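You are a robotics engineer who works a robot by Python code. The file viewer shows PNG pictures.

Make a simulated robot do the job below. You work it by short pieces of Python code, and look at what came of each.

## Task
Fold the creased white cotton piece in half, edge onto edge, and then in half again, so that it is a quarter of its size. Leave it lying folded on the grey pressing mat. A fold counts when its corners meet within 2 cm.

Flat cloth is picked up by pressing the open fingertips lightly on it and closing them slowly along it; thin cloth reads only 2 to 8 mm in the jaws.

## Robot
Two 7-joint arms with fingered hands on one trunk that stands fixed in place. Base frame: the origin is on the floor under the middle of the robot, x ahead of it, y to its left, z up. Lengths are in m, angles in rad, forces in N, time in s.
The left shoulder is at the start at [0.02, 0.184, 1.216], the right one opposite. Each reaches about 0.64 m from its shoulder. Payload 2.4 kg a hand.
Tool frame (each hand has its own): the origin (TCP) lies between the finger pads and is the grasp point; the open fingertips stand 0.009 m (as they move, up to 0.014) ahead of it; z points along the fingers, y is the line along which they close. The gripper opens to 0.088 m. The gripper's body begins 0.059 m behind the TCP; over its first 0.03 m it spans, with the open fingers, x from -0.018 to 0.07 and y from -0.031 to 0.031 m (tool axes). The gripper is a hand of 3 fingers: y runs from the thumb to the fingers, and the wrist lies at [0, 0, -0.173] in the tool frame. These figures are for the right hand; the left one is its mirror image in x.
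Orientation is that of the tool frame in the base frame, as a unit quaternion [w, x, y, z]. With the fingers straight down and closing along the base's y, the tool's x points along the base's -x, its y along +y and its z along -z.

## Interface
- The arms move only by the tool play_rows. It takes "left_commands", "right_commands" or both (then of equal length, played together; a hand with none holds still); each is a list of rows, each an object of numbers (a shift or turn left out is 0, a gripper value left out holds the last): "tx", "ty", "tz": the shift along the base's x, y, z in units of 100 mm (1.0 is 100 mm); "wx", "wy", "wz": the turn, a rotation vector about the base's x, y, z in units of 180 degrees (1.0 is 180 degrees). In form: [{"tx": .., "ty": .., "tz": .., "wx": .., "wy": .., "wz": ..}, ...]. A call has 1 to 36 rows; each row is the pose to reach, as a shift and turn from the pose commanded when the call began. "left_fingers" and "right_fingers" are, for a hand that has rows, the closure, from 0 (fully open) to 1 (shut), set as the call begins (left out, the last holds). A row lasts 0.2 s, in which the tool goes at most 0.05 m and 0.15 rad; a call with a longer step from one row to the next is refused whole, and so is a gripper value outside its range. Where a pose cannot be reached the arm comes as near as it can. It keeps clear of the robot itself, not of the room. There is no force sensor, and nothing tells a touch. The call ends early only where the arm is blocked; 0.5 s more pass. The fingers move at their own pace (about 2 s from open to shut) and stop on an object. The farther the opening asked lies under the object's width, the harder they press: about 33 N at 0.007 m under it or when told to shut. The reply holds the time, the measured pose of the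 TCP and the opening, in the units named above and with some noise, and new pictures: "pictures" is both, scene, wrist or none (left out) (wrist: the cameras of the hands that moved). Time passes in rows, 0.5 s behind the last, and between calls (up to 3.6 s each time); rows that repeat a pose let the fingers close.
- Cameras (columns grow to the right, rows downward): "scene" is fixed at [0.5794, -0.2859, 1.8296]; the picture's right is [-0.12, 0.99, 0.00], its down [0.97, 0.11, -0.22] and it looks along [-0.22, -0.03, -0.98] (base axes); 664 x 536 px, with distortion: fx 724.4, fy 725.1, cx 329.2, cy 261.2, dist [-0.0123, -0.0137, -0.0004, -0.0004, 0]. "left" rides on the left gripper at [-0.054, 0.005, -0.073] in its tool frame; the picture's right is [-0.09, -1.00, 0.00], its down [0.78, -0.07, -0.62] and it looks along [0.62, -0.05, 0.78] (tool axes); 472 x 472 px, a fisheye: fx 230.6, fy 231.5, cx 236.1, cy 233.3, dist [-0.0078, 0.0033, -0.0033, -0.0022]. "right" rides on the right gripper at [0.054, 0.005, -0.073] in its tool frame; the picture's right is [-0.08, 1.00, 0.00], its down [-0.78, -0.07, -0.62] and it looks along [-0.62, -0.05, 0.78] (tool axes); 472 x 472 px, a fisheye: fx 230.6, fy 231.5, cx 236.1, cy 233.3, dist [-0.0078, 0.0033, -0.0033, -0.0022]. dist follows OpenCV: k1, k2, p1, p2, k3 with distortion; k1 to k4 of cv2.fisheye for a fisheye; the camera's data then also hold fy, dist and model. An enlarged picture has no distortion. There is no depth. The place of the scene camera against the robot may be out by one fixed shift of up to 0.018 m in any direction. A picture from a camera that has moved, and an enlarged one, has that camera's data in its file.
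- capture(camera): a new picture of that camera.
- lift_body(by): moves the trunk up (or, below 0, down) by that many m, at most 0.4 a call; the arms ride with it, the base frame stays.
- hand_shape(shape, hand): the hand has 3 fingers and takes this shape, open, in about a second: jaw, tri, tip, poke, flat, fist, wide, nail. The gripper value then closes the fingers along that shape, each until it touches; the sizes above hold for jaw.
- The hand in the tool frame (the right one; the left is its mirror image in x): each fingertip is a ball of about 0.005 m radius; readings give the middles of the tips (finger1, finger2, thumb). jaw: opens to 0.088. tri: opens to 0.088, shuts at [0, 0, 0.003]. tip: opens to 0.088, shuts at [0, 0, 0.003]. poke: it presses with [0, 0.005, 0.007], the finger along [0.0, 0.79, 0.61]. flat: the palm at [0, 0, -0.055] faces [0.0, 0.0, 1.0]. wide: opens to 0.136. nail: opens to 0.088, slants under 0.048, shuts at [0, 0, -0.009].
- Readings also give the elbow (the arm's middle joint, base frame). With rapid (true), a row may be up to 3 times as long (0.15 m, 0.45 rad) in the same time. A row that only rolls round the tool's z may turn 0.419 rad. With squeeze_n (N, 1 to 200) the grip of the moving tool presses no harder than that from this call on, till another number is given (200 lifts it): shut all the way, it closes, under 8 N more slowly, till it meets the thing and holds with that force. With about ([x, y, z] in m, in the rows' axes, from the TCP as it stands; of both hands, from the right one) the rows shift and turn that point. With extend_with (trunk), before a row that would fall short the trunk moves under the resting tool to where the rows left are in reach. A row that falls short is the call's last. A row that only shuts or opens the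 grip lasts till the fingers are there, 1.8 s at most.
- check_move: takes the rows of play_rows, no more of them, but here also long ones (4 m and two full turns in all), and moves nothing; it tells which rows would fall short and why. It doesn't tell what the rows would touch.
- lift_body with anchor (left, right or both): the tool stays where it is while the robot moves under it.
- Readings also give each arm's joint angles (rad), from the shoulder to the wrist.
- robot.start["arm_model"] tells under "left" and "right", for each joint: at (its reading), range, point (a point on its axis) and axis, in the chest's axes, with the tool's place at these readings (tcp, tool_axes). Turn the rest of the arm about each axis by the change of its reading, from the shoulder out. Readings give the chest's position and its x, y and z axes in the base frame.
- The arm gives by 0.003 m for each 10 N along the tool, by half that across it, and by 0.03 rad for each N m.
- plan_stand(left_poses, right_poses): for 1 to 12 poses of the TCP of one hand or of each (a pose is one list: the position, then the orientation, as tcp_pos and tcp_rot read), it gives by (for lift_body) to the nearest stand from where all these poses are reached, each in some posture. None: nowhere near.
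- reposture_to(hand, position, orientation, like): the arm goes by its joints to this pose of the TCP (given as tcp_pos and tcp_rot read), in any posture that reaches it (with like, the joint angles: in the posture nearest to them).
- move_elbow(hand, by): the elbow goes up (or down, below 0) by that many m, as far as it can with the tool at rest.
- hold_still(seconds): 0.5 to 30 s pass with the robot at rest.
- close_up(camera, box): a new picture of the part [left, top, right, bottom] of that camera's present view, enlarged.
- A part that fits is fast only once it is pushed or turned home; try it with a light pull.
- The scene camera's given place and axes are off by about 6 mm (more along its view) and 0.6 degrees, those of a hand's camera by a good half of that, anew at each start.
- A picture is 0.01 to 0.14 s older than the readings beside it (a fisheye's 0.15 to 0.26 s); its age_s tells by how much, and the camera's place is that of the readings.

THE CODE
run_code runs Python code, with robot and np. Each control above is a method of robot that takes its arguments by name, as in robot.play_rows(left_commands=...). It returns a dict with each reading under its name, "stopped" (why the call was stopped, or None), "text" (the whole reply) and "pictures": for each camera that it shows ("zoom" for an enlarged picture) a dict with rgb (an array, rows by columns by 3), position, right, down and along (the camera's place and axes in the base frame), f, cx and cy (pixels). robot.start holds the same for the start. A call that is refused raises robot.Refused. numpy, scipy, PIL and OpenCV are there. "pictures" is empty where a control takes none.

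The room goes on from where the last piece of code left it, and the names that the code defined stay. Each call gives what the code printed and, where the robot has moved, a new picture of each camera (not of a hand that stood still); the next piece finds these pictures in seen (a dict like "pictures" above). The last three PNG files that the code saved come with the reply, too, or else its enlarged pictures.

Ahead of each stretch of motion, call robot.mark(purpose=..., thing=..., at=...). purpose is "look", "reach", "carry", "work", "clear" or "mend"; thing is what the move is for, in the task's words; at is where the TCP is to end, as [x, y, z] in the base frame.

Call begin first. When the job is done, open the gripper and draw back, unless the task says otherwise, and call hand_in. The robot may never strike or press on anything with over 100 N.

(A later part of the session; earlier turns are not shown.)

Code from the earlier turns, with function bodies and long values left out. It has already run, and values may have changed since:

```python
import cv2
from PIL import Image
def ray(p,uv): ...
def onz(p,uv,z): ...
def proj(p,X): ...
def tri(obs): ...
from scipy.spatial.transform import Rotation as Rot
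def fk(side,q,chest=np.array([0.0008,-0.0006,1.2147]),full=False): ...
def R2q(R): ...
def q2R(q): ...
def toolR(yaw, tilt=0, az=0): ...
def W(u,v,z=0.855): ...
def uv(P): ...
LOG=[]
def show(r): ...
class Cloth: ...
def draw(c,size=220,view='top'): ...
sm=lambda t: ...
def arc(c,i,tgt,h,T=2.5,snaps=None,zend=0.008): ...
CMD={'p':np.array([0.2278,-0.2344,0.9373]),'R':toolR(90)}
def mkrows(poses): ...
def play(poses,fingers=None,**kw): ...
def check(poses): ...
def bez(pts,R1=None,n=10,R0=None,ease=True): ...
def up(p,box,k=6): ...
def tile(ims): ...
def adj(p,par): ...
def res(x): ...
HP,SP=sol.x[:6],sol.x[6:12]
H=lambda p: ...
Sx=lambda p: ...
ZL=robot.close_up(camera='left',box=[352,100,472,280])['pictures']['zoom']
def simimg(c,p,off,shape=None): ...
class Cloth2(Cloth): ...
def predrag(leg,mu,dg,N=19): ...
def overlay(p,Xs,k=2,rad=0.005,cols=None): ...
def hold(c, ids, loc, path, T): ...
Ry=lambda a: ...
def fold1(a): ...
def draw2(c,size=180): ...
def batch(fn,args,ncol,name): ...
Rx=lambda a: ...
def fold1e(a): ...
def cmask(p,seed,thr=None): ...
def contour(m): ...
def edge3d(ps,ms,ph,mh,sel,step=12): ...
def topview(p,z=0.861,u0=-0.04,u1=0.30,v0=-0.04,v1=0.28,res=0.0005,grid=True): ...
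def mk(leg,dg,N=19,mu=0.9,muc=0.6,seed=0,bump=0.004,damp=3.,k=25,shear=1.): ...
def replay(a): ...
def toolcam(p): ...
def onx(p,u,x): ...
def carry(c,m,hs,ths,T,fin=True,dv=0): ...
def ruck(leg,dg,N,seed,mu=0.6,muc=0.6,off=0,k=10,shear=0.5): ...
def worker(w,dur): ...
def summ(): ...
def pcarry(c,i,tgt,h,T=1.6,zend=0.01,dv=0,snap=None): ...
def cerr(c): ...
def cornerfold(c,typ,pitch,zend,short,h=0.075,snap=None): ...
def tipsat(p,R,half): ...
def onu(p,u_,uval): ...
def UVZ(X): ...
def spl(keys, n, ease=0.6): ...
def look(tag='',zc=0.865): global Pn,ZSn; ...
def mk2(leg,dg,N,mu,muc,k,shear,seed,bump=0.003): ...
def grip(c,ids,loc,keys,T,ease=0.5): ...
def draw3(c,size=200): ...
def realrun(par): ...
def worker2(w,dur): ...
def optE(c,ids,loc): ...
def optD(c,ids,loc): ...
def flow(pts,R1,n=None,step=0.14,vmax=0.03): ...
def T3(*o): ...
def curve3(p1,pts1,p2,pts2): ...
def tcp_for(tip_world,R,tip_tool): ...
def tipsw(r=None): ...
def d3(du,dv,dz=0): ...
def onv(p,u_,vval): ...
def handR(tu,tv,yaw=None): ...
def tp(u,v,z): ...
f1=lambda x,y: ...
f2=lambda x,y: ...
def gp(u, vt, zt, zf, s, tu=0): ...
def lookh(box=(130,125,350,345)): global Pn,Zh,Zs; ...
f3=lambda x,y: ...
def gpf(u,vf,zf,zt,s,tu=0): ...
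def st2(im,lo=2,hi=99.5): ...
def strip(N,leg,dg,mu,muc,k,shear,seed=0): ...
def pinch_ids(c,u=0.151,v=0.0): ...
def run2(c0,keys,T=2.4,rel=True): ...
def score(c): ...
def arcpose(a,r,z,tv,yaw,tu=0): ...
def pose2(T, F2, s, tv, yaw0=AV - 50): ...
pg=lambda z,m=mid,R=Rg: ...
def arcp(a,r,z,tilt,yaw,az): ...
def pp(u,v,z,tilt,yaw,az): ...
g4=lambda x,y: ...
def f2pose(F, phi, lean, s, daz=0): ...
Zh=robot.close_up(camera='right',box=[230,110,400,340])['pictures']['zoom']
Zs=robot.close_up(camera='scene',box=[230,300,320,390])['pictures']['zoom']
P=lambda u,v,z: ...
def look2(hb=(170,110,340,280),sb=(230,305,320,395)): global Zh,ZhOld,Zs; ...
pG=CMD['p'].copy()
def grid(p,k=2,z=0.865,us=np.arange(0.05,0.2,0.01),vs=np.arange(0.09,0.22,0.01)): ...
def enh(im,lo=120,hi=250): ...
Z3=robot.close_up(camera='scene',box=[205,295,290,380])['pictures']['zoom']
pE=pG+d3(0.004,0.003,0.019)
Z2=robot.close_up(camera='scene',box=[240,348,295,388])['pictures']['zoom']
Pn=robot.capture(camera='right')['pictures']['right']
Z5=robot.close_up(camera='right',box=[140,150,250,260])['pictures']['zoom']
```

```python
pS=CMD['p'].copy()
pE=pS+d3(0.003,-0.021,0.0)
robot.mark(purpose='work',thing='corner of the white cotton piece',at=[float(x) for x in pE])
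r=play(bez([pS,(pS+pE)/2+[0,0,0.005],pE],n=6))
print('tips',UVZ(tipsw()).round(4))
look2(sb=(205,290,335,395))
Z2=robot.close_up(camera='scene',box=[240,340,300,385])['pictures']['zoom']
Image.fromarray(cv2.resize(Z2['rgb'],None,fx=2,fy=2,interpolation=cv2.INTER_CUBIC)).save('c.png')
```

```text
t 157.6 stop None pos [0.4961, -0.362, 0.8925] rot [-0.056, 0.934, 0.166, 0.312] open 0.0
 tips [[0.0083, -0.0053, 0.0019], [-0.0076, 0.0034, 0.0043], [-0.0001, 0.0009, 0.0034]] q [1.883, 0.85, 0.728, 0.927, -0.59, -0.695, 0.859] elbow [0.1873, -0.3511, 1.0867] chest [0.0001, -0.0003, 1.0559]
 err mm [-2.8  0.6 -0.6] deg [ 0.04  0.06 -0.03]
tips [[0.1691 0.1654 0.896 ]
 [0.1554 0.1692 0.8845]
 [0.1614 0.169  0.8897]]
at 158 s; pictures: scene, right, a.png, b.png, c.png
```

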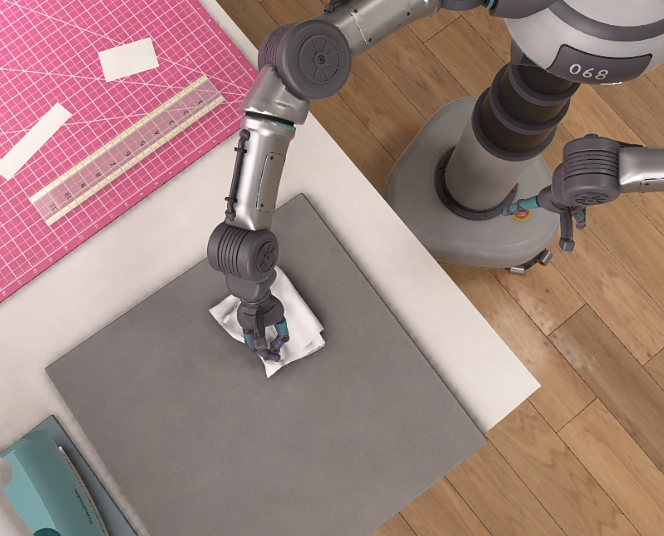

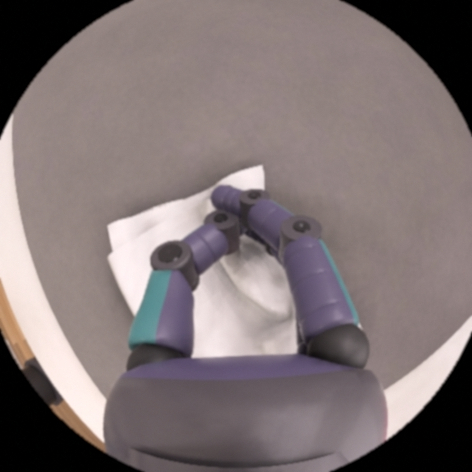

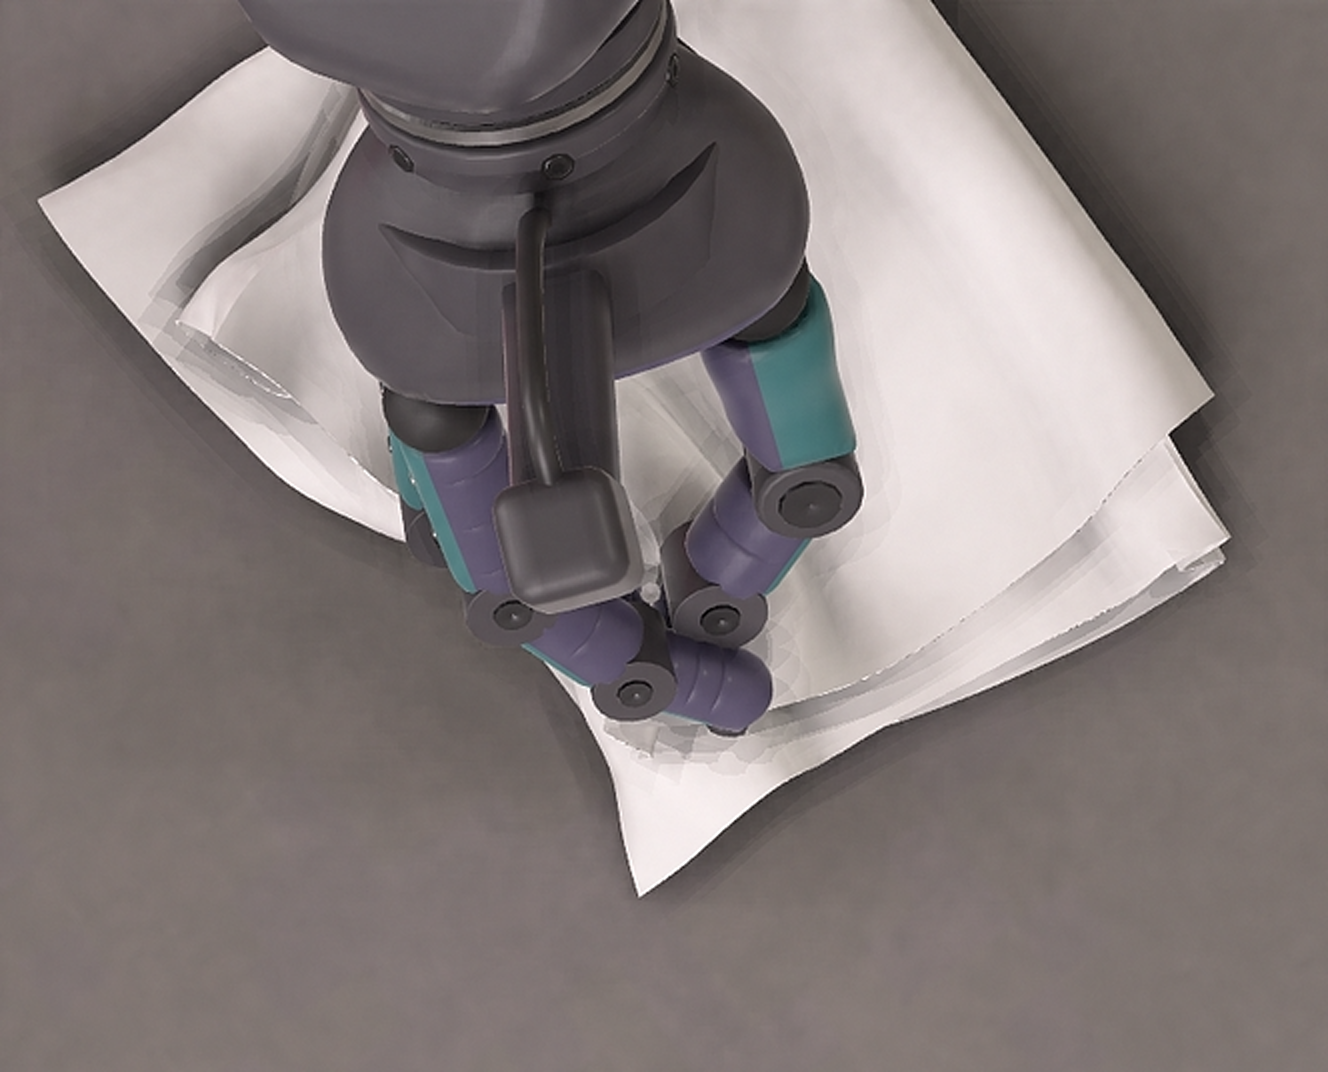

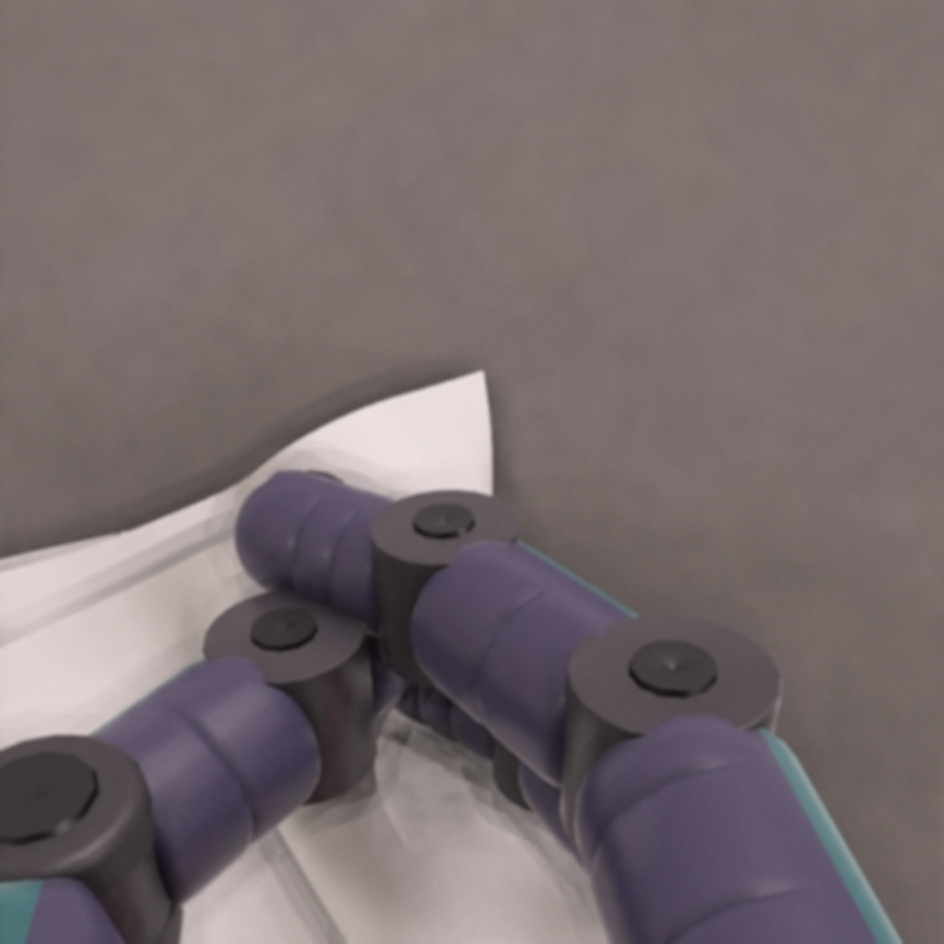

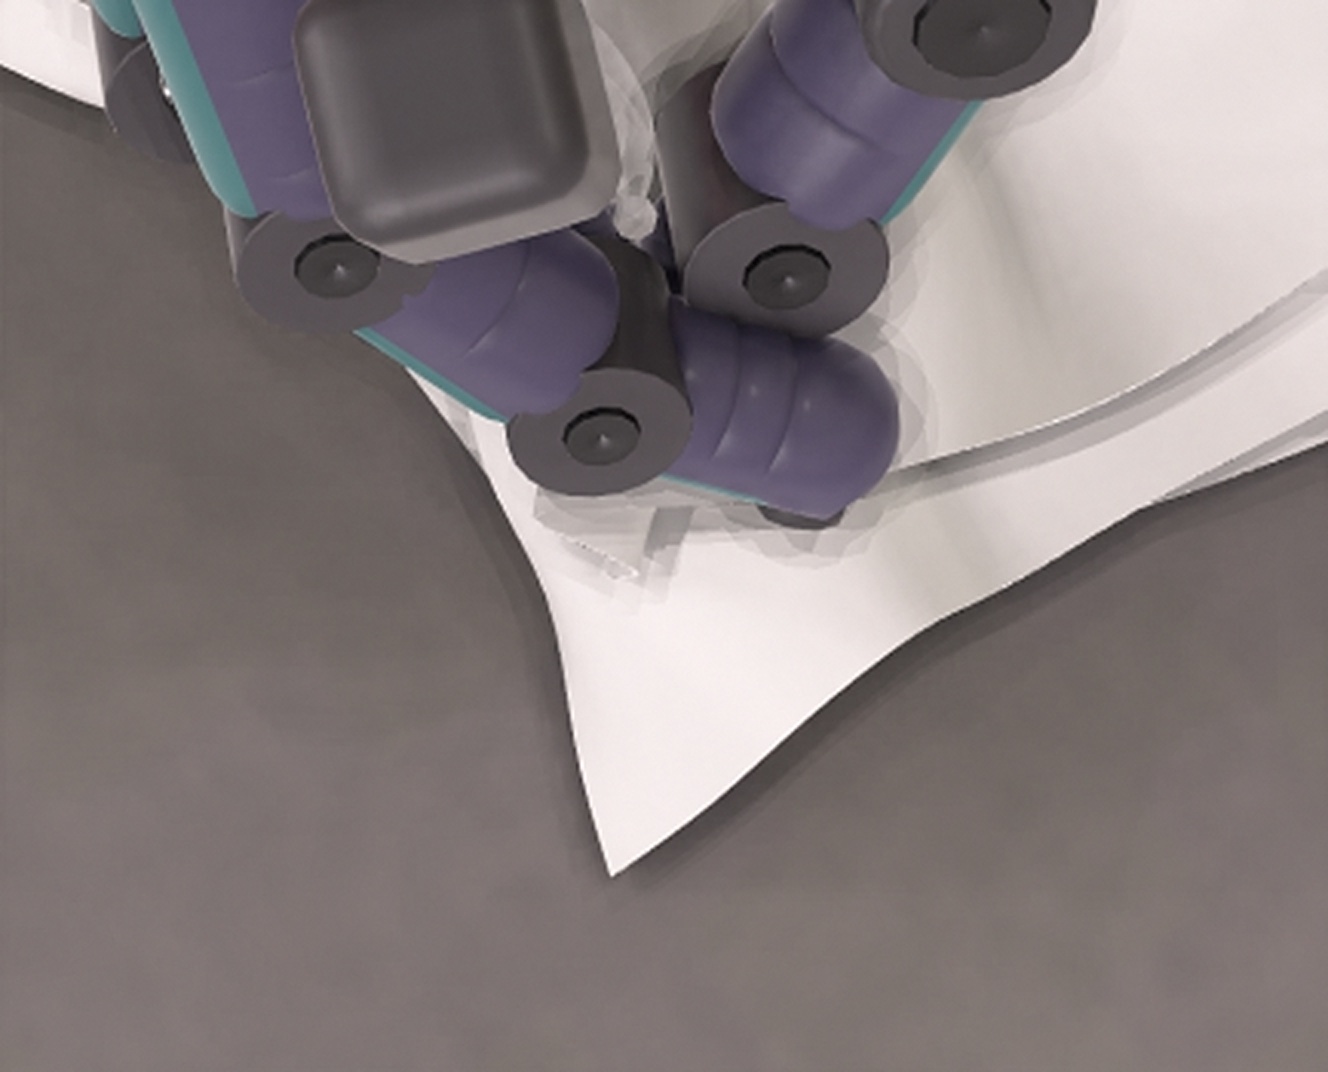

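```python
print('A',UVZ(onz(Sx(Z2),f2(611,877),0.862)).round(4))
print('Ahem',UVZ(onz(Sx(Z2),np.array([f2(*p) for p in [(565,690),(545,590),(490,480),(410,375)]]),0.866)).round(4))
print('B',UVZ(onz(Sx(Z2),f2(636,578),0.869)).round(4))
print('D hem',UVZ(onz(Sx(Zs),np.array([f2(*p) for p in [(38,203),(130,325),(200,410),(280,483),(340,515),(402,541)]]),0.865)).round(4))
print('N',UVZ(onz(Sx(Zs),f2(177,320),0.873)).round(4))
Z3=robot.close_up(camera='scene',box=[203,295,263,350])['pictures']['zoom']
Image.fromarray(enh(cv2.resize(Z3['rgb'],None,fx=2,fy=2,interpolation=cv2.INTER_CUBIC),60,240)).save('a.png')
```

```text
A [[0.1844 0.1944 0.862 ]]
Ahem [[0.1741 0.1902 0.866 ]
 [0.1684 0.1878 0.866 ]
 [0.1611 0.1868 0.866 ]
 [0.1531 0.1872 0.866 ]]
B [[0.1714 0.1829 0.869 ]]
D hem [[0.0633 0.2077 0.865 ]
 [0.0839 0.2068 0.865 ]
 [0.0987 0.2055 0.865 ]
 [0.1128 0.2023 0.865 ]
 [0.1209 0.1982 0.865 ]
 [0.1284 0.1935 0.865 ]]
N [[0.0886 0.2011 0.873 ]]
at 158 s; pictures: a.png
```

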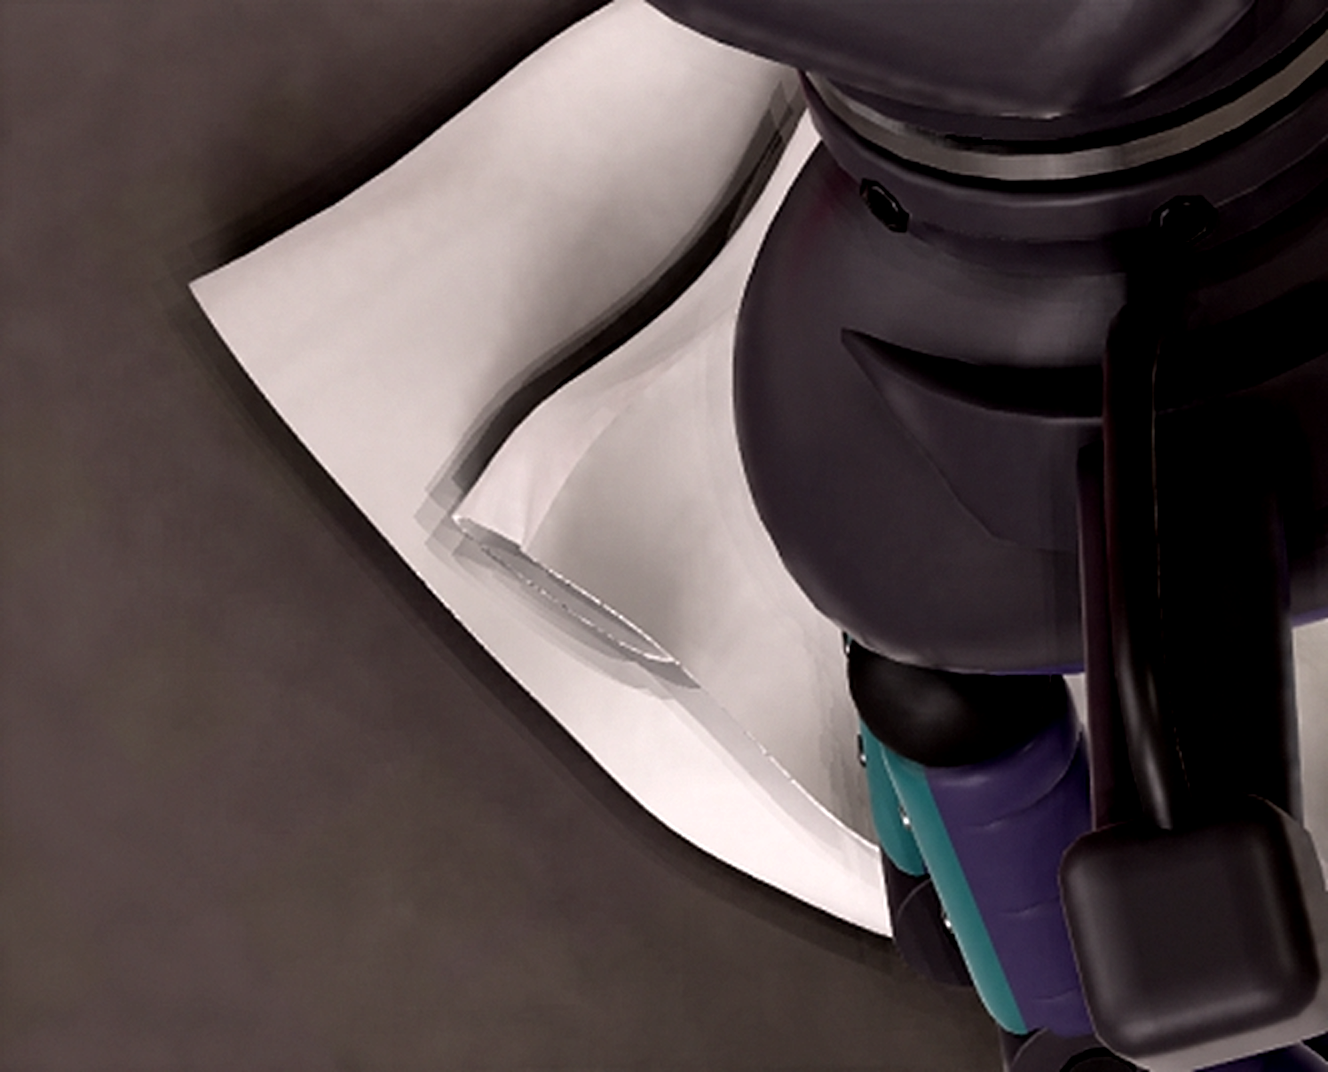

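```python
p0=CMD['p'].copy();R0=CMD['R']
path=[(p0+[0,0,dz],R0) for dz in (-0.001,-0.001,0.0,0.003,0.008,0.014)]
robot.mark(purpose='clear',thing='corner of the white cotton piece',at=[float(x) for x in path[-1][0]])
r=play(path,fingers=0.55)
print('tips',UVZ(tipsw()).round(4))
look2(hb=(160,130,330,300),sb=(205,290,335,395))
Z2=robot.close_up(camera='scene',box=[240,340,300,385])['pictures']['zoom']
Image.fromarray(cv2.resize(Z2['rgb'],None,fx=2,fy=2,interpolation=cv2.INTER_CUBIC)).save('c.png')
```

```text
t 159.1 stop None pos [0.4959, -0.3625, 0.9072] rot [-0.056, 0.934, 0.166, 0.312] open 0.039
 tips [[0.0075, 0.0244, 0.0024], [-0.008, 0.0245, 0.0024], [0.0003, -0.0255, 0.0028]] q [1.927, 0.845, 0.712, 0.922, -0.593, -0.73, 0.873] elbow [0.19, -0.3501, 1.0961] chest [0.0001, -0.0004, 1.056]
 err mm [-3.   0.1  0.1] deg [ 0.04  0.06 -0.03]
tips [[0.1571 0.1931 0.9098]
 [0.1456 0.1885 0.9004]
 [0.1708 0.1447 0.9052]]
at 159 s; pictures: scene, right, a.png, b.png, c.png
```

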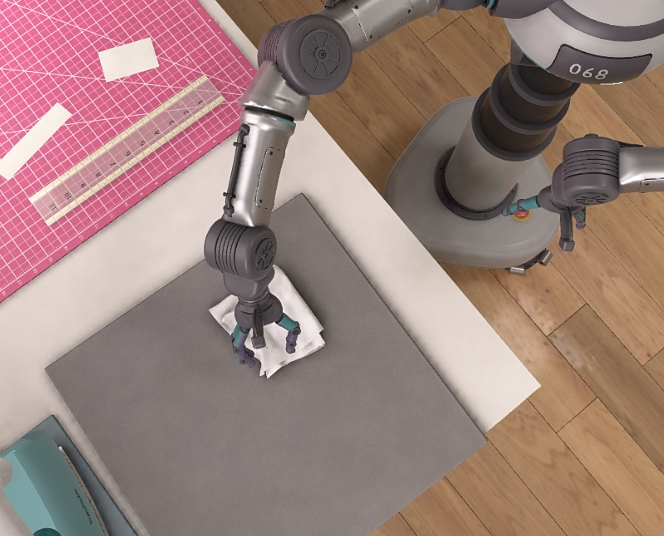

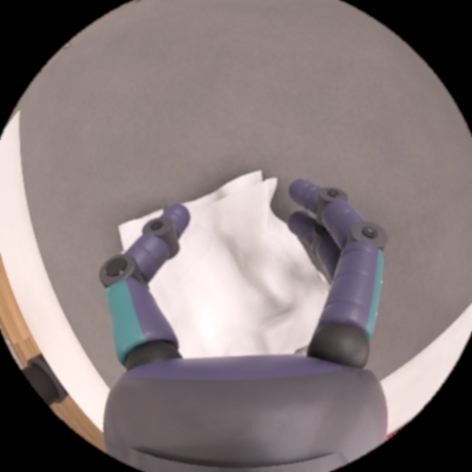

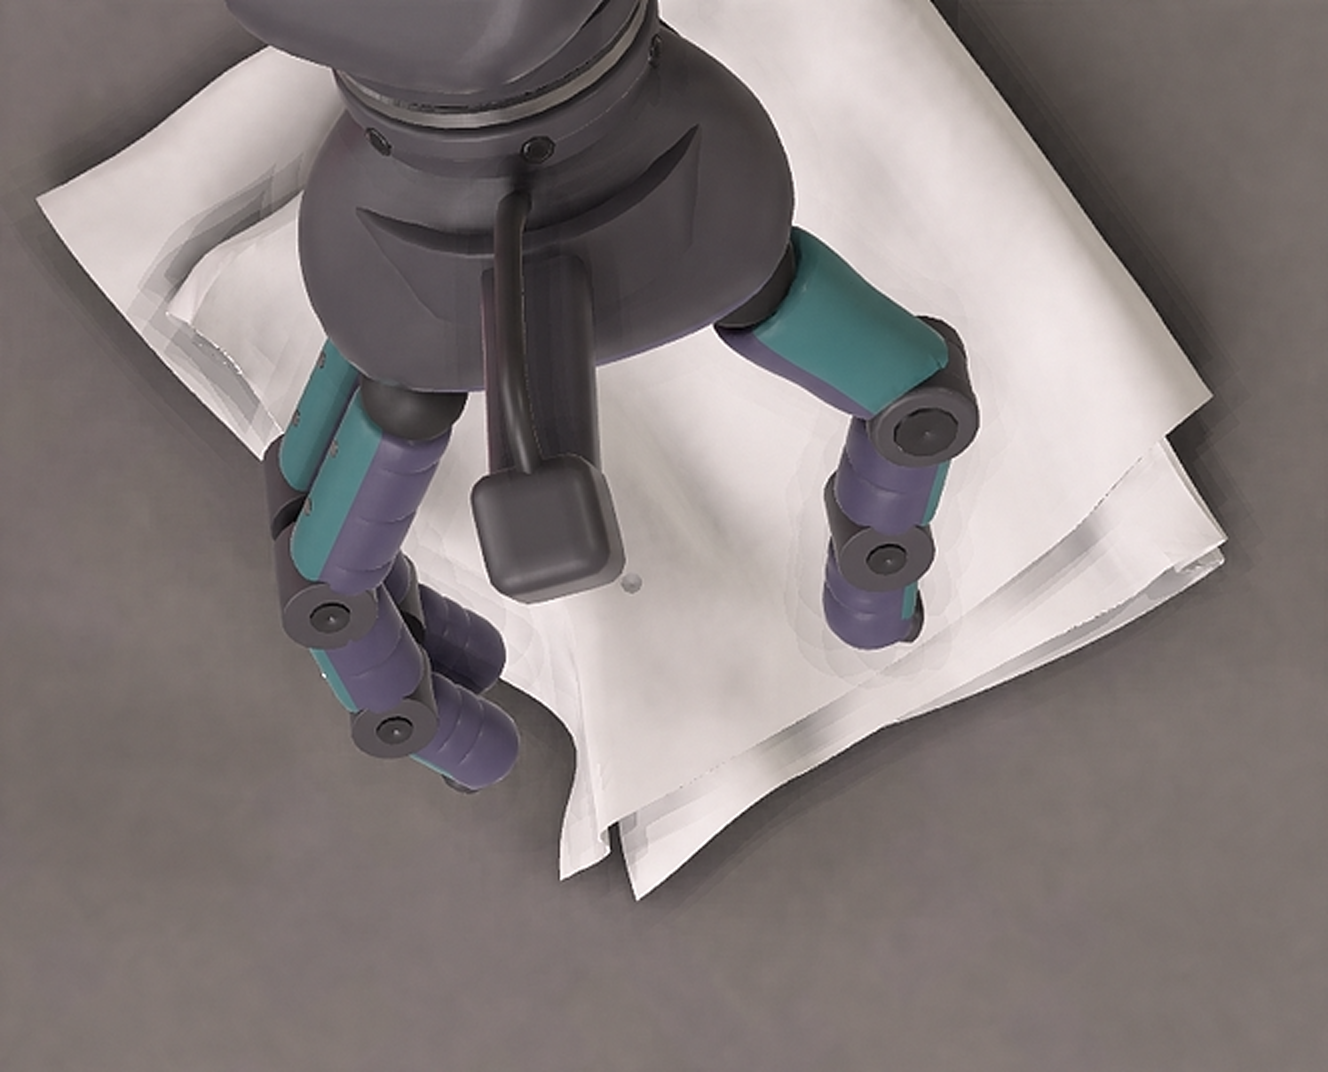

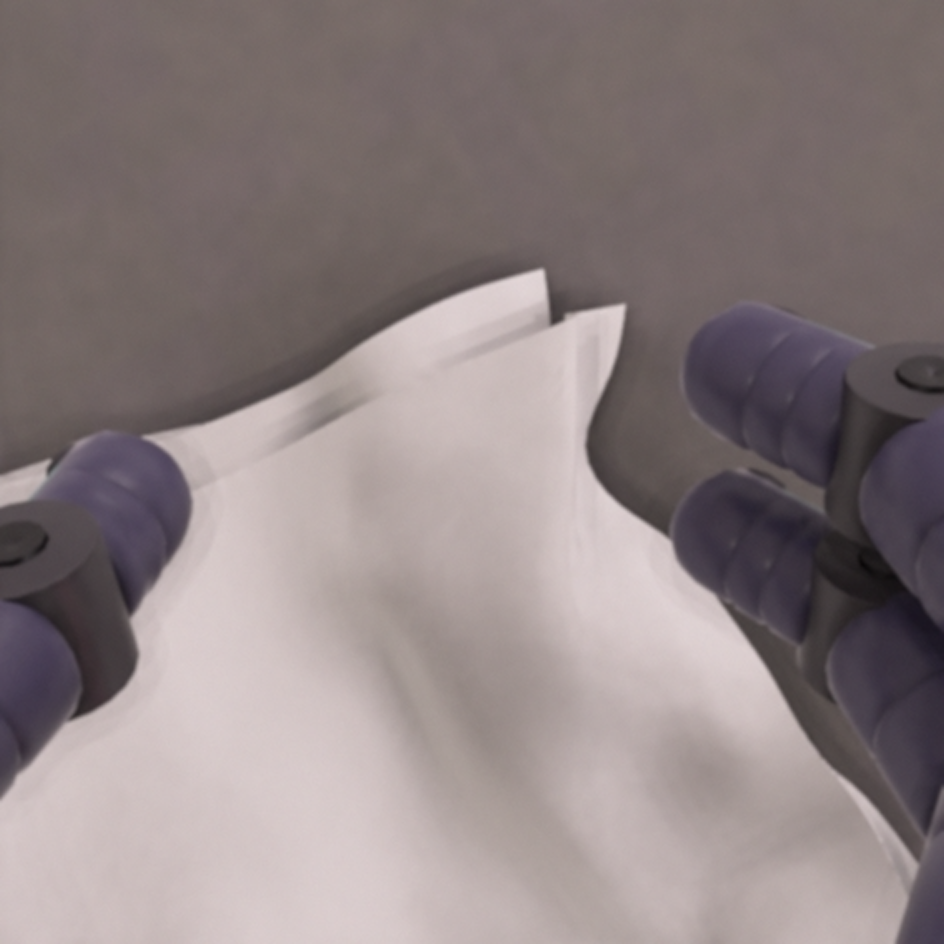

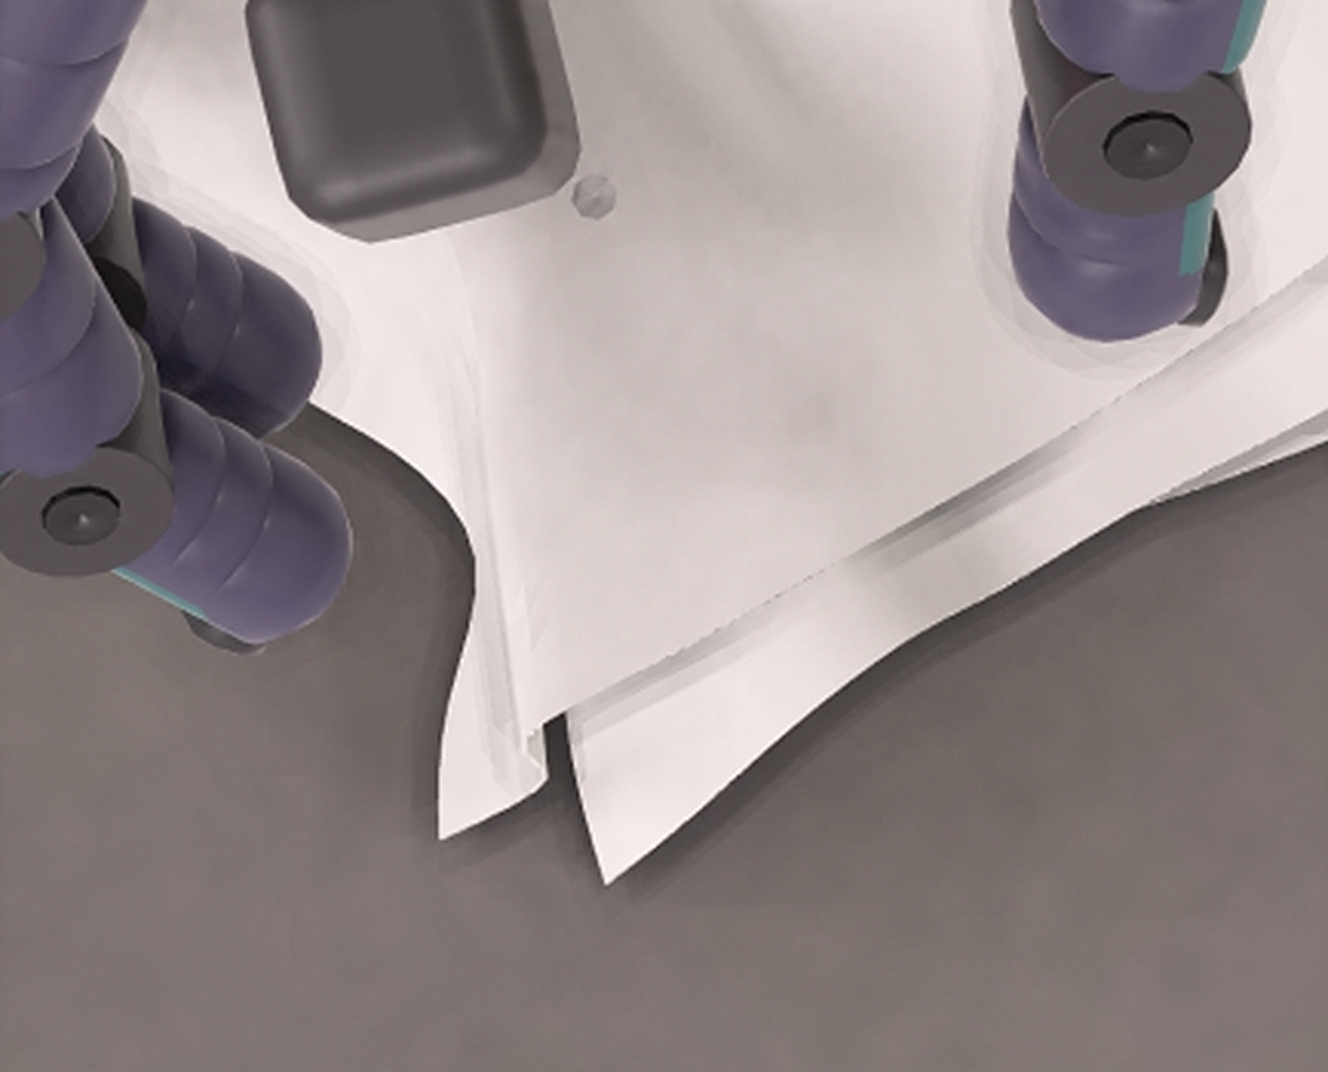

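```python
print('A',UVZ(onz(Sx(Z2),f2(606,884),0.862)).round(4),T3((Sx(Z2),f2(606,884)),(H(Zh),f2(543,268))))
print('B',UVZ(onz(Sx(Z2),f2(439,839),0.865)).round(4),T3((Sx(Z2),f2(439,839)),(H(Zh),f2(626,304))))
print('Bz',T3((Sx(Z2),f2(547,779)),(H(Zh),f2(564,314))))
print('B hem');curve3(Sx(Z2),[f2(*p) for p in [(445,740),(465,630),(475,570),(455,505),(390,445),(315,405)]],H(Zh),[f2(*p) for p in [(626,304),(620,350),(600,400),(588,440),(595,475),(620,505),(670,540),(720,600),(790,705),(820,755),(850,782)]])
print('B free',UVZ(onz(Sx(Z2),np.array([f2(*p) for p in [(525,738),(700,645),(860,550),(1050,440),(1300,275)]]),0.872)).round(4))
print('A free',UVZ(onz(Sx(Z2),np.array([f2(*p) for p in [(606,884),(750,765),(900,645),(1140,510),(1300,425)]]),0.865)).round(4))
print('N',UVZ(onz(Sx(Zs),f2(166,314),0.873)).round(4))
look()
```

```text
A [[0.1846 0.1948 0.862 ]] ([0.1847, 0.1938, 0.857], [1.4, 1.4])
B [[0.1769 0.2014 0.865 ]] ([0.1764, 0.201, 0.8546], [1.0, 1.0])
Bz ([0.1779, 0.193, 0.8607], [1.4, 1.4])
B hem
   (222.25, 369.75) ([0.1577, 0.2027, 0.7311], [0.0, 0.0])
   (232.25, 314.75) ([0.1588, 0.1955, 0.7885], [0.0, 0.0])
   (237.25, 284.75) ([0.1593, 0.192, 0.8171], [0.0, 0.0])
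   (227.25, 252.25) ([0.1575, 0.1902, 0.8358], [0.0, 0.0])
   (194.75, 222.25) ([0.1528, 0.1912, 0.8415], [0.0, 0.0])
   (157.25, 202.25) ([0.1482, 0.1936, 0.8428], [0.0, 0.0])
B free [[0.1757 0.1936 0.872 ]
 [0.1772 0.182  0.872 ]
 [0.1781 0.171  0.872 ]
 [0.1793 0.158  0.872 ]
 [0.1799 0.1401 0.872 ]]
A free [[0.1849 0.1947 0.865 ]
 [0.1841 0.1837 0.865 ]
 [0.1834 0.1723 0.865 ]
 [0.1852 0.1559 0.865 ]
 [0.1866 0.1452 0.865 ]]
N [[0.0871 0.2018 0.873 ]]
at 159 s; pictures: a.png, b.png
```

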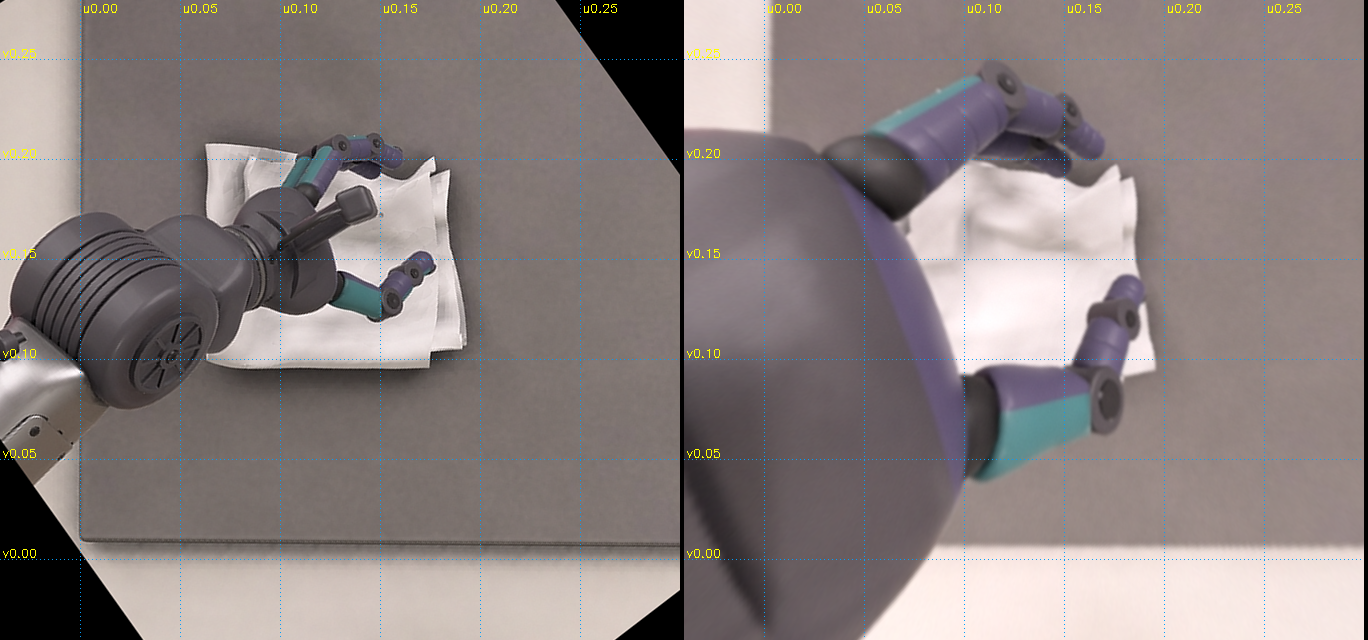

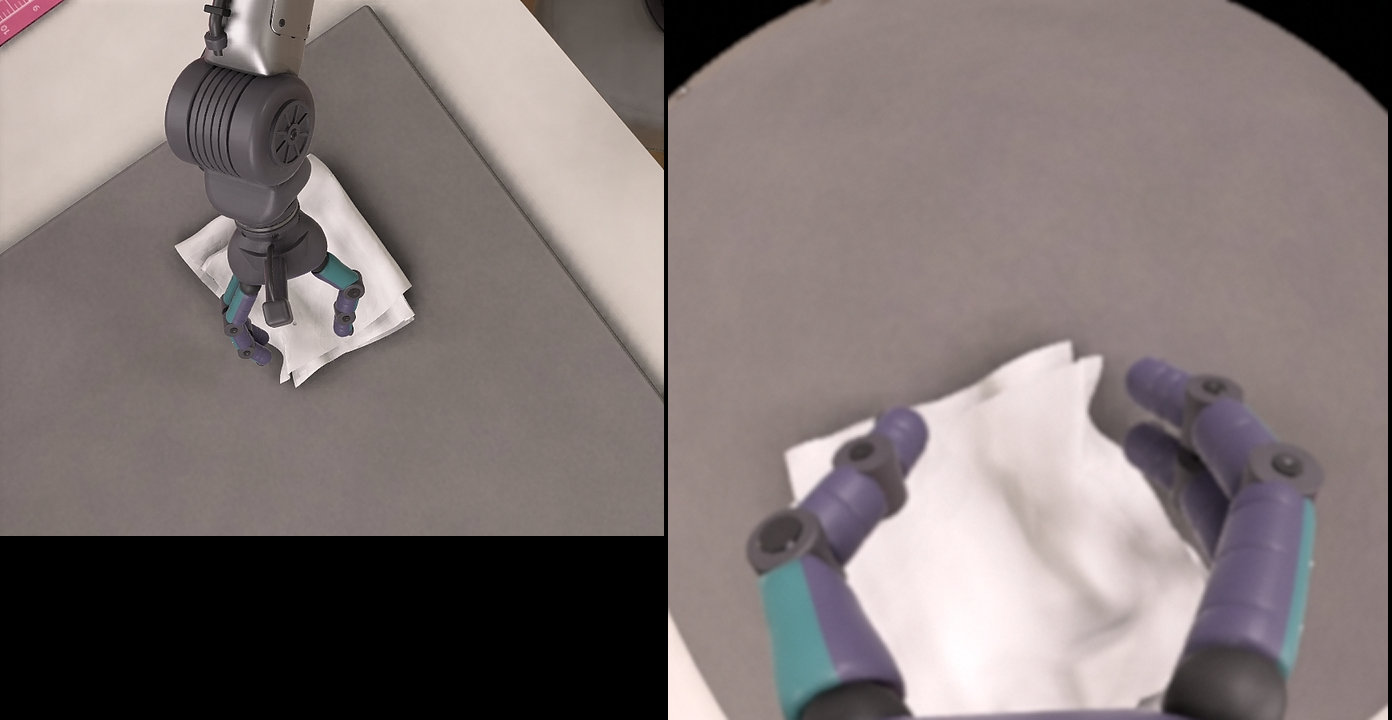

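```python
print(HP,SP)
cL=np.array([-0.054,0.005,-0.073]);aL=np.array([0.62,-0.05,0.78]);rL=np.array([-0.09,-1,0]);dL=np.array([0.78,-0.07,-0.62])
shL=np.array([0.02,0.184,1.056])
def leftR(head,pitch,roll):
    h,p_=np.radians([head,pitch]);z=np.array([np.cos(h)*np.cos(p_),np.sin(h)*np.cos(p_),-np.sin(p_)])
    right=np.array([np.sin(h),-np.cos(h),0]);upv=np.cross(right,z)
    x=np.cos(np.radians(roll))*right+np.sin(np.radians(roll))*upv
    return np.stack([x,np.cross(z,x),z],1)
RL0=q2R(LOG[-1]['left_tcp_rot']);pL0=np.array(LOG[-1]['left_tcp_pos'])
def lrows(poses):
    out=[]
    for p_,R_ in poses:
        t=(p_-pL0)*10;w=Rot.from_matrix(R_@RL0.T).as_rotvec()/np.pi
        out.append(dict(tx=float(t[0]),ty=float(t[1]),tz=float(t[2]),wx=float(w[0]),wy=float(w[1]),wz=float(w[2])))
    return out
hp=np.array([[x,y,z] for x in(-.018,.018) for y,z in((-.012,.009),(.012,.009),(-.036,-.02),(.04,-.025),(-.031,-.06),(.031,-.06),(-.035,-.09),(.035,-.09))]+[[-.07,y,z] for y in(-.015,.02) for z in(-.06,-.09)])
for cu,cv,cz,head,pitch,roll in [(0.35,-0.08,0.90,-72,20,45),(0.35,-0.08,0.90,-75,15,45),(0.35,-0.08,0.895,-75,15,60),(0.345,-0.08,0.895,-75,12,45),(0.34,-0.075,0.895,-75,15,45)]:
    RL=leftR(head,pitch,roll);cam=W(cu,cv,cz);pL=cam-RL@cL;w=pL-0.173*RL[:,2]
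    px=[]
    for X in (W(0.18,0.2,0.864),W(0.19,0.10,0.865),W(0.07,0.2,0.87)):
        d=RL.T@(X-cam);d/=np.linalg.norm(d);th=np.arccos(d@aL);q=np.array([d@rL,d@dL]);px.append((np.array([236,233])+231*th*q/np.linalg.norm(q)).round(0).tolist())
    print(UVZ(pL).round(3),'reach',np.linalg.norm(w-shL).round(3),'wz',w[2].round(3),'low',(pL+hp@RL.T)[:,2].min().round(3),px,np.degrees(Rot.from_matrix(RL@RL0.T).magnitude()).round())
    print(robot.check_move(left_commands=lrows([(pL,RL)]))['text'][:300])
```

```text
[-7.50701427e-04  1.02350508e-03 -4.24820883e-05 -5.86249335e-03
 -3.32584070e-03  2.16000747e-03] [ 0.00621998 -0.00038568 -0.0072611  -0.00103763  0.00218707 -0.00090441]
[[ 0.284 -0.019  0.914]] reach 0.436 wz 0.973 low 0.875 [[250.0, 137.0], [210.0, 156.0], [209.0, 177.0]] 91.0
every row is in reach
left fingertips at the last pose, as now bent (base frame): [[0.432, -0.138, 0.875], [0.423, -0.145, 0.886], [0.501, -0.142, 0.947]]
[[ 0.282 -0.024  0.921]] reach 0.436 wz 0.966 low 0.875 [[247.0, 114.0], [207.0, 134.0], [206.0, 155.0]] 93.0
every row is in reach
left fingertips at the last pose, as now bent (base frame): [[0.428, -0.137, 0.882], [0.418, -0.143, 0.893], [0.495, -0.14, 0.955]]
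[[ 0.292 -0.016  0.924]] reach 0.446 wz 0.968 low 0.871 [[237.0, 118.0], [195.0, 131.0], [188.0, 149.0]] 102.0
every row is in reach
left fingertips at the last pose, as now bent (base frame): [[0.432, -0.141, 0.893], [0.425, -0.146, 0.906], [0.514, -0.134, 0.947]]
[[ 0.278 -0.025  0.921]] reach 0.434 wz 0.957 low 0.871 [[243.0, 105.0], [205.0, 127.0], [202.0, 147.0]] 95.0
every row is in reach
left fingertips at the last pose, as now bent (base frame): [[0.425, -0.141, 0.881], [0.414, -0.147, 0.892], [0.491, -0.14, 0.955]]
[[ 0.272 -0.019  0.916]] reach 0.437 wz 0.961 low 0.87 [[252.0, 113.0], [213.0, 134.0], [209.0, 155.0]] 93.0
every row is in reach
left fingertips at the last pose, as now bent (base frame): [[0.424, -0.148, 0.877], [0.414, -0.153, 0.888], [0.491, -0.15, 0.95]]
at 159 s; pictures: scene
```

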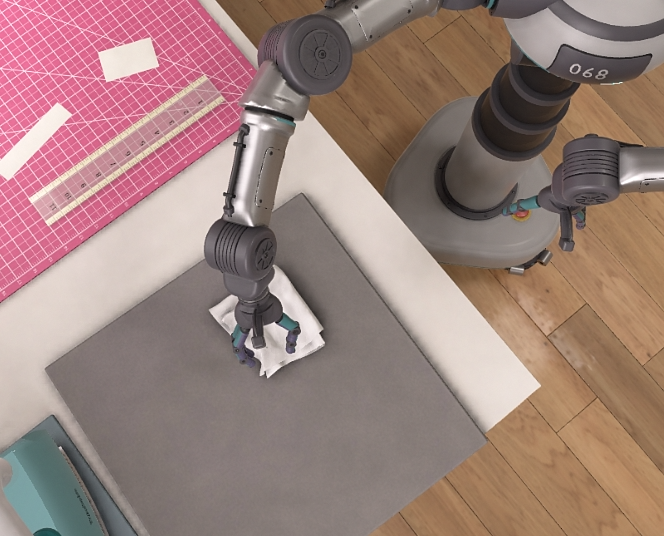

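```python
RL=leftR(-76,17,45);cam=W(0.36,-0.075,0.902);pL=cam-RL@cL
pathL=bez([pL0,(pL0+pL)/2+[0,0.01,0.035],pL],RL,n=15,R0=RL0)
print([round(float((p_+hp@R_.T)[:,2].min()),3) for p_,R_ in pathL])
c=robot.check_move(left_commands=lrows(pathL));print(c['text'][:300])
if 'every row' in c['text']:
    robot.mark(purpose='look',thing='hidden corner of the white cotton piece',at=[float(x) for x in pL])
    r=robot.play_rows(left_commands=lrows(pathL),left_fingers=0.8);LOG.append(r);print(r['text'])
    PL=robot.capture(camera='left')['pictures']['left']
    print(proj(PL,W(0.18,0.19,0.864)),proj(PL,W(0.19,0.10,0.864)))
```

```text
[0.894, 0.897, 0.901, 0.903, 0.906, 0.908, 0.909, 0.909, 0.909, 0.908, 0.905, 0.9, 0.892, 0.884, 0.877]
every row is in reach
left fingertips at the last pose, as now bent (base frame): [[0.437, -0.133, 0.881], [0.427, -0.139, 0.892], [0.505, -0.139, 0.954]]
time_s: 162.6
left_tcp_pos: [0.4663, -0.1346, 0.9219]
left_tcp_rot: [-0.159, -0.398, 0.699, -0.573]
left_opening: 0.0172
left_shape: jaw
left_fingertips: [[-0.0079, 0.0143, 0.0043], [0.0077, 0.0136, 0.0034], [0.0003, -0.0146, 0.003]]
left_joint angles: [1.274, 0.014, 1.803, 0.815, 2.299, 0.597, -0.405]
left_elbow: [0.2515, 0.1619, 0.9905]
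right_tcp_pos: [0.496, -0.3625, 0.907]
right_tcp_rot: [-0.056, 0.934, 0.166, 0.312]
right_opening: 0.039
right_shape: jaw
right_fingertips: [[0.0075, 0.0244, 0.0024], [-0.008, 0.0245, 0.0024], [0.0003, -0.0255, 0.0028]]
right_joint angles: [1.927, 0.845, 0.712, 0.922, -0.593, -0.728, 0.873]
right_elbow: [0.19, -0.3501, 1.0961]
left joints allow a turn about the tool's z of: [2.618, -3.665]
trunk travel left (down, up): [-0.269, 0.561]
chest position: [0.0001, -0.0004, 1.056]
chest axes: [[1.0, 0.0, -0.0003], [0.0, 1.0, 0.0002], [0.0003, -0.0002, 1.0]]
[[244.47365706 123.76101667]] [[207.0837709  141.61273579]]
at 163 s; pictures: scene, left
```

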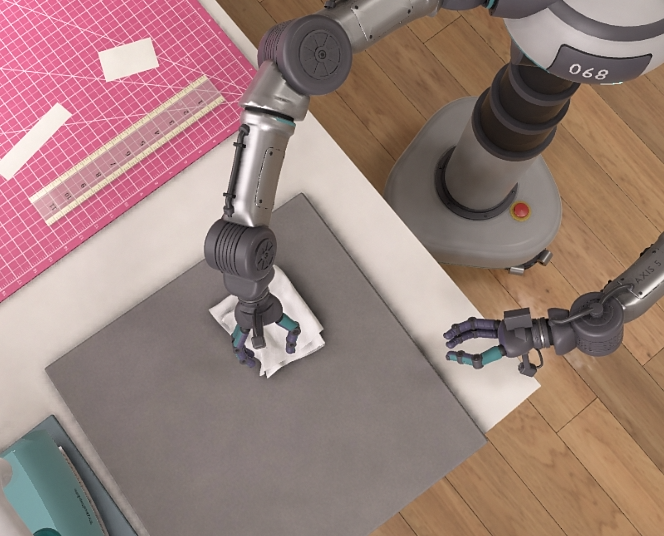

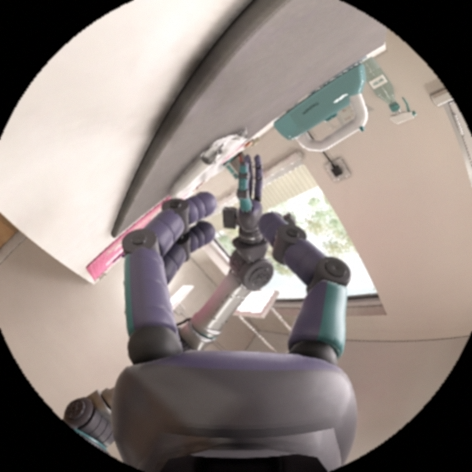

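```python
def upright(p,ctr,fov_m=0.11,w=1400,h=560,N=None):
    # virtual upright pinhole view of picture p, centred on world point ctr
    a=ctr-p['position'];dist=np.linalg.norm(a);a=a/dist;r_=np.cross(a,[0,0,1.]);r_/=np.linalg.norm(r_);d_=np.cross(a,r_)
    f=w*dist/fov_m
    q=dict(position=p['position'],right=r_,down=d_,along=a,f=f,cx=w/2,cy=h/2)
    xs,ys=np.meshgrid(np.arange(w),np.arange(h))
    D=a+((xs-w/2)/f)[...,None]*r_+((ys-h/2)/f)[...,None]*d_
    px=proj(p,p['position']+D.reshape(-1,3)).reshape(h,w,2).astype(np.float32)
    q['rgb']=cv2.remap(p['rgb'],px[...,0],px[...,1],cv2.INTER_CUBIC)
    return q
def lookL(box=(192,105,262,175),n=3,ctr=None,fov=0.10,lo=40,hi=255,save='c.png'):
    global ZL,UL
    ims=[]
    for i in range(n):
        ZL=robot.close_up(camera='left',box=list(box))['pictures']['zoom'];ims.append(ZL['rgb'].astype(float))
    ZL=dict(ZL);ZL['rgb']=np.mean(ims,0).astype(np.uint8)
    UL=upright(ZL,W(0.165,0.15,0.872) if ctr is None else ctr,fov)
    if save: Image.fromarray(enh(UL['rgb'],lo,hi)).save(save)
lookL()
Image.fromarray(ZL['rgb']).save('b.png')
print(UVZ(ZL['position']))
```

```text
[[ 0.35811994 -0.07603522  0.9029    ]]
at 163 s; pictures: c.png, b.png
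```

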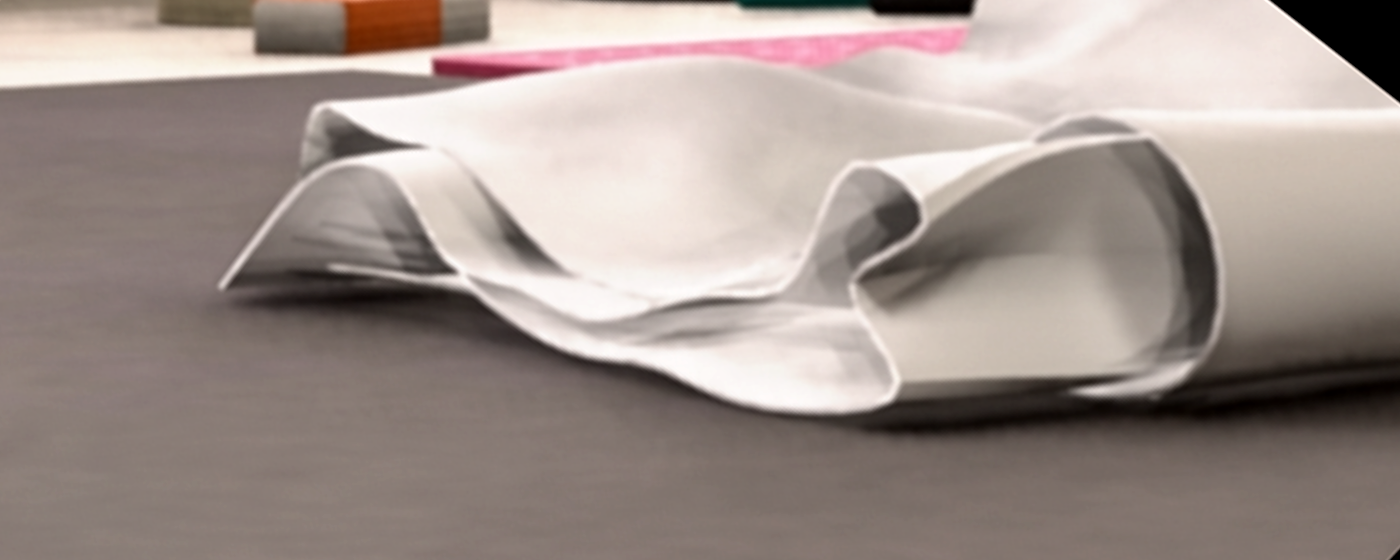

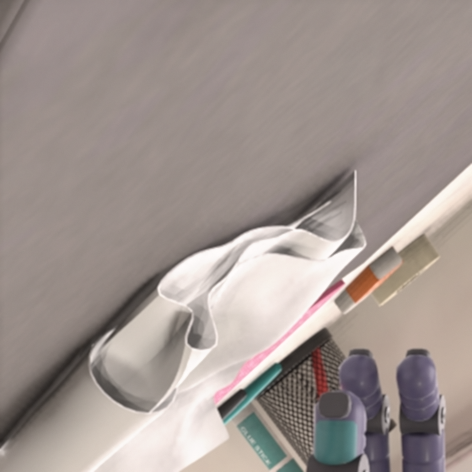

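```python
for n_,X in dict(A=(0.185,0.1945,0.861),B=(0.177,0.201,0.863),Bz=(0.1757,0.1936,0.874),C=(0.181,0.186,0.861),D=(0.175,0.173,0.864),D2=(0.174,0.177,0.864),Df=(0.1931,0.108,0.864),outer=(0.175,0.096,0.87),N=(0.087,0.202,0.88)).items():
    print(n_,proj(UL,W(*X)).round(0))
U1=upright(ZL,W(0.178,0.18,0.867),0.04,1400,800)
Image.fromarray(enh(U1['rgb'],60,255)).save('a.png')
U2=upright(ZL,W(0.185,0.115,0.87),0.05,1400,800)
Image.fromarray(enh(U2['rgb'],60,255)).save('b.png')
for n_,X in dict(A=(0.185,0.1945,0.861),B=(0.177,0.201,0.863),Bz=(0.1757,0.1936,0.874),C=(0.181,0.186,0.861),D=(0.175,0.173,0.864),D2=(0.174,0.177,0.864)).items():
    print(n_,proj(U1,W(*X)).round(0))
```

```text
A [[125. 395.]]
B [[165. 353.]]
Bz [[230. 219.]]
C [[231. 401.]]
D [[396. 372.]]
D2 [[375. 366.]]
Df [[799. 500.]]
outer [[1157.  395.]]
N [[975.  94.]]
A [[220. 573.]]
B [[327. 465.]]
Bz [[499. 117.]]
C [[496. 594.]]
D [[929. 522.]]
D2 [[875. 505.]]
at 163 s; pictures: a.png, b.png
```

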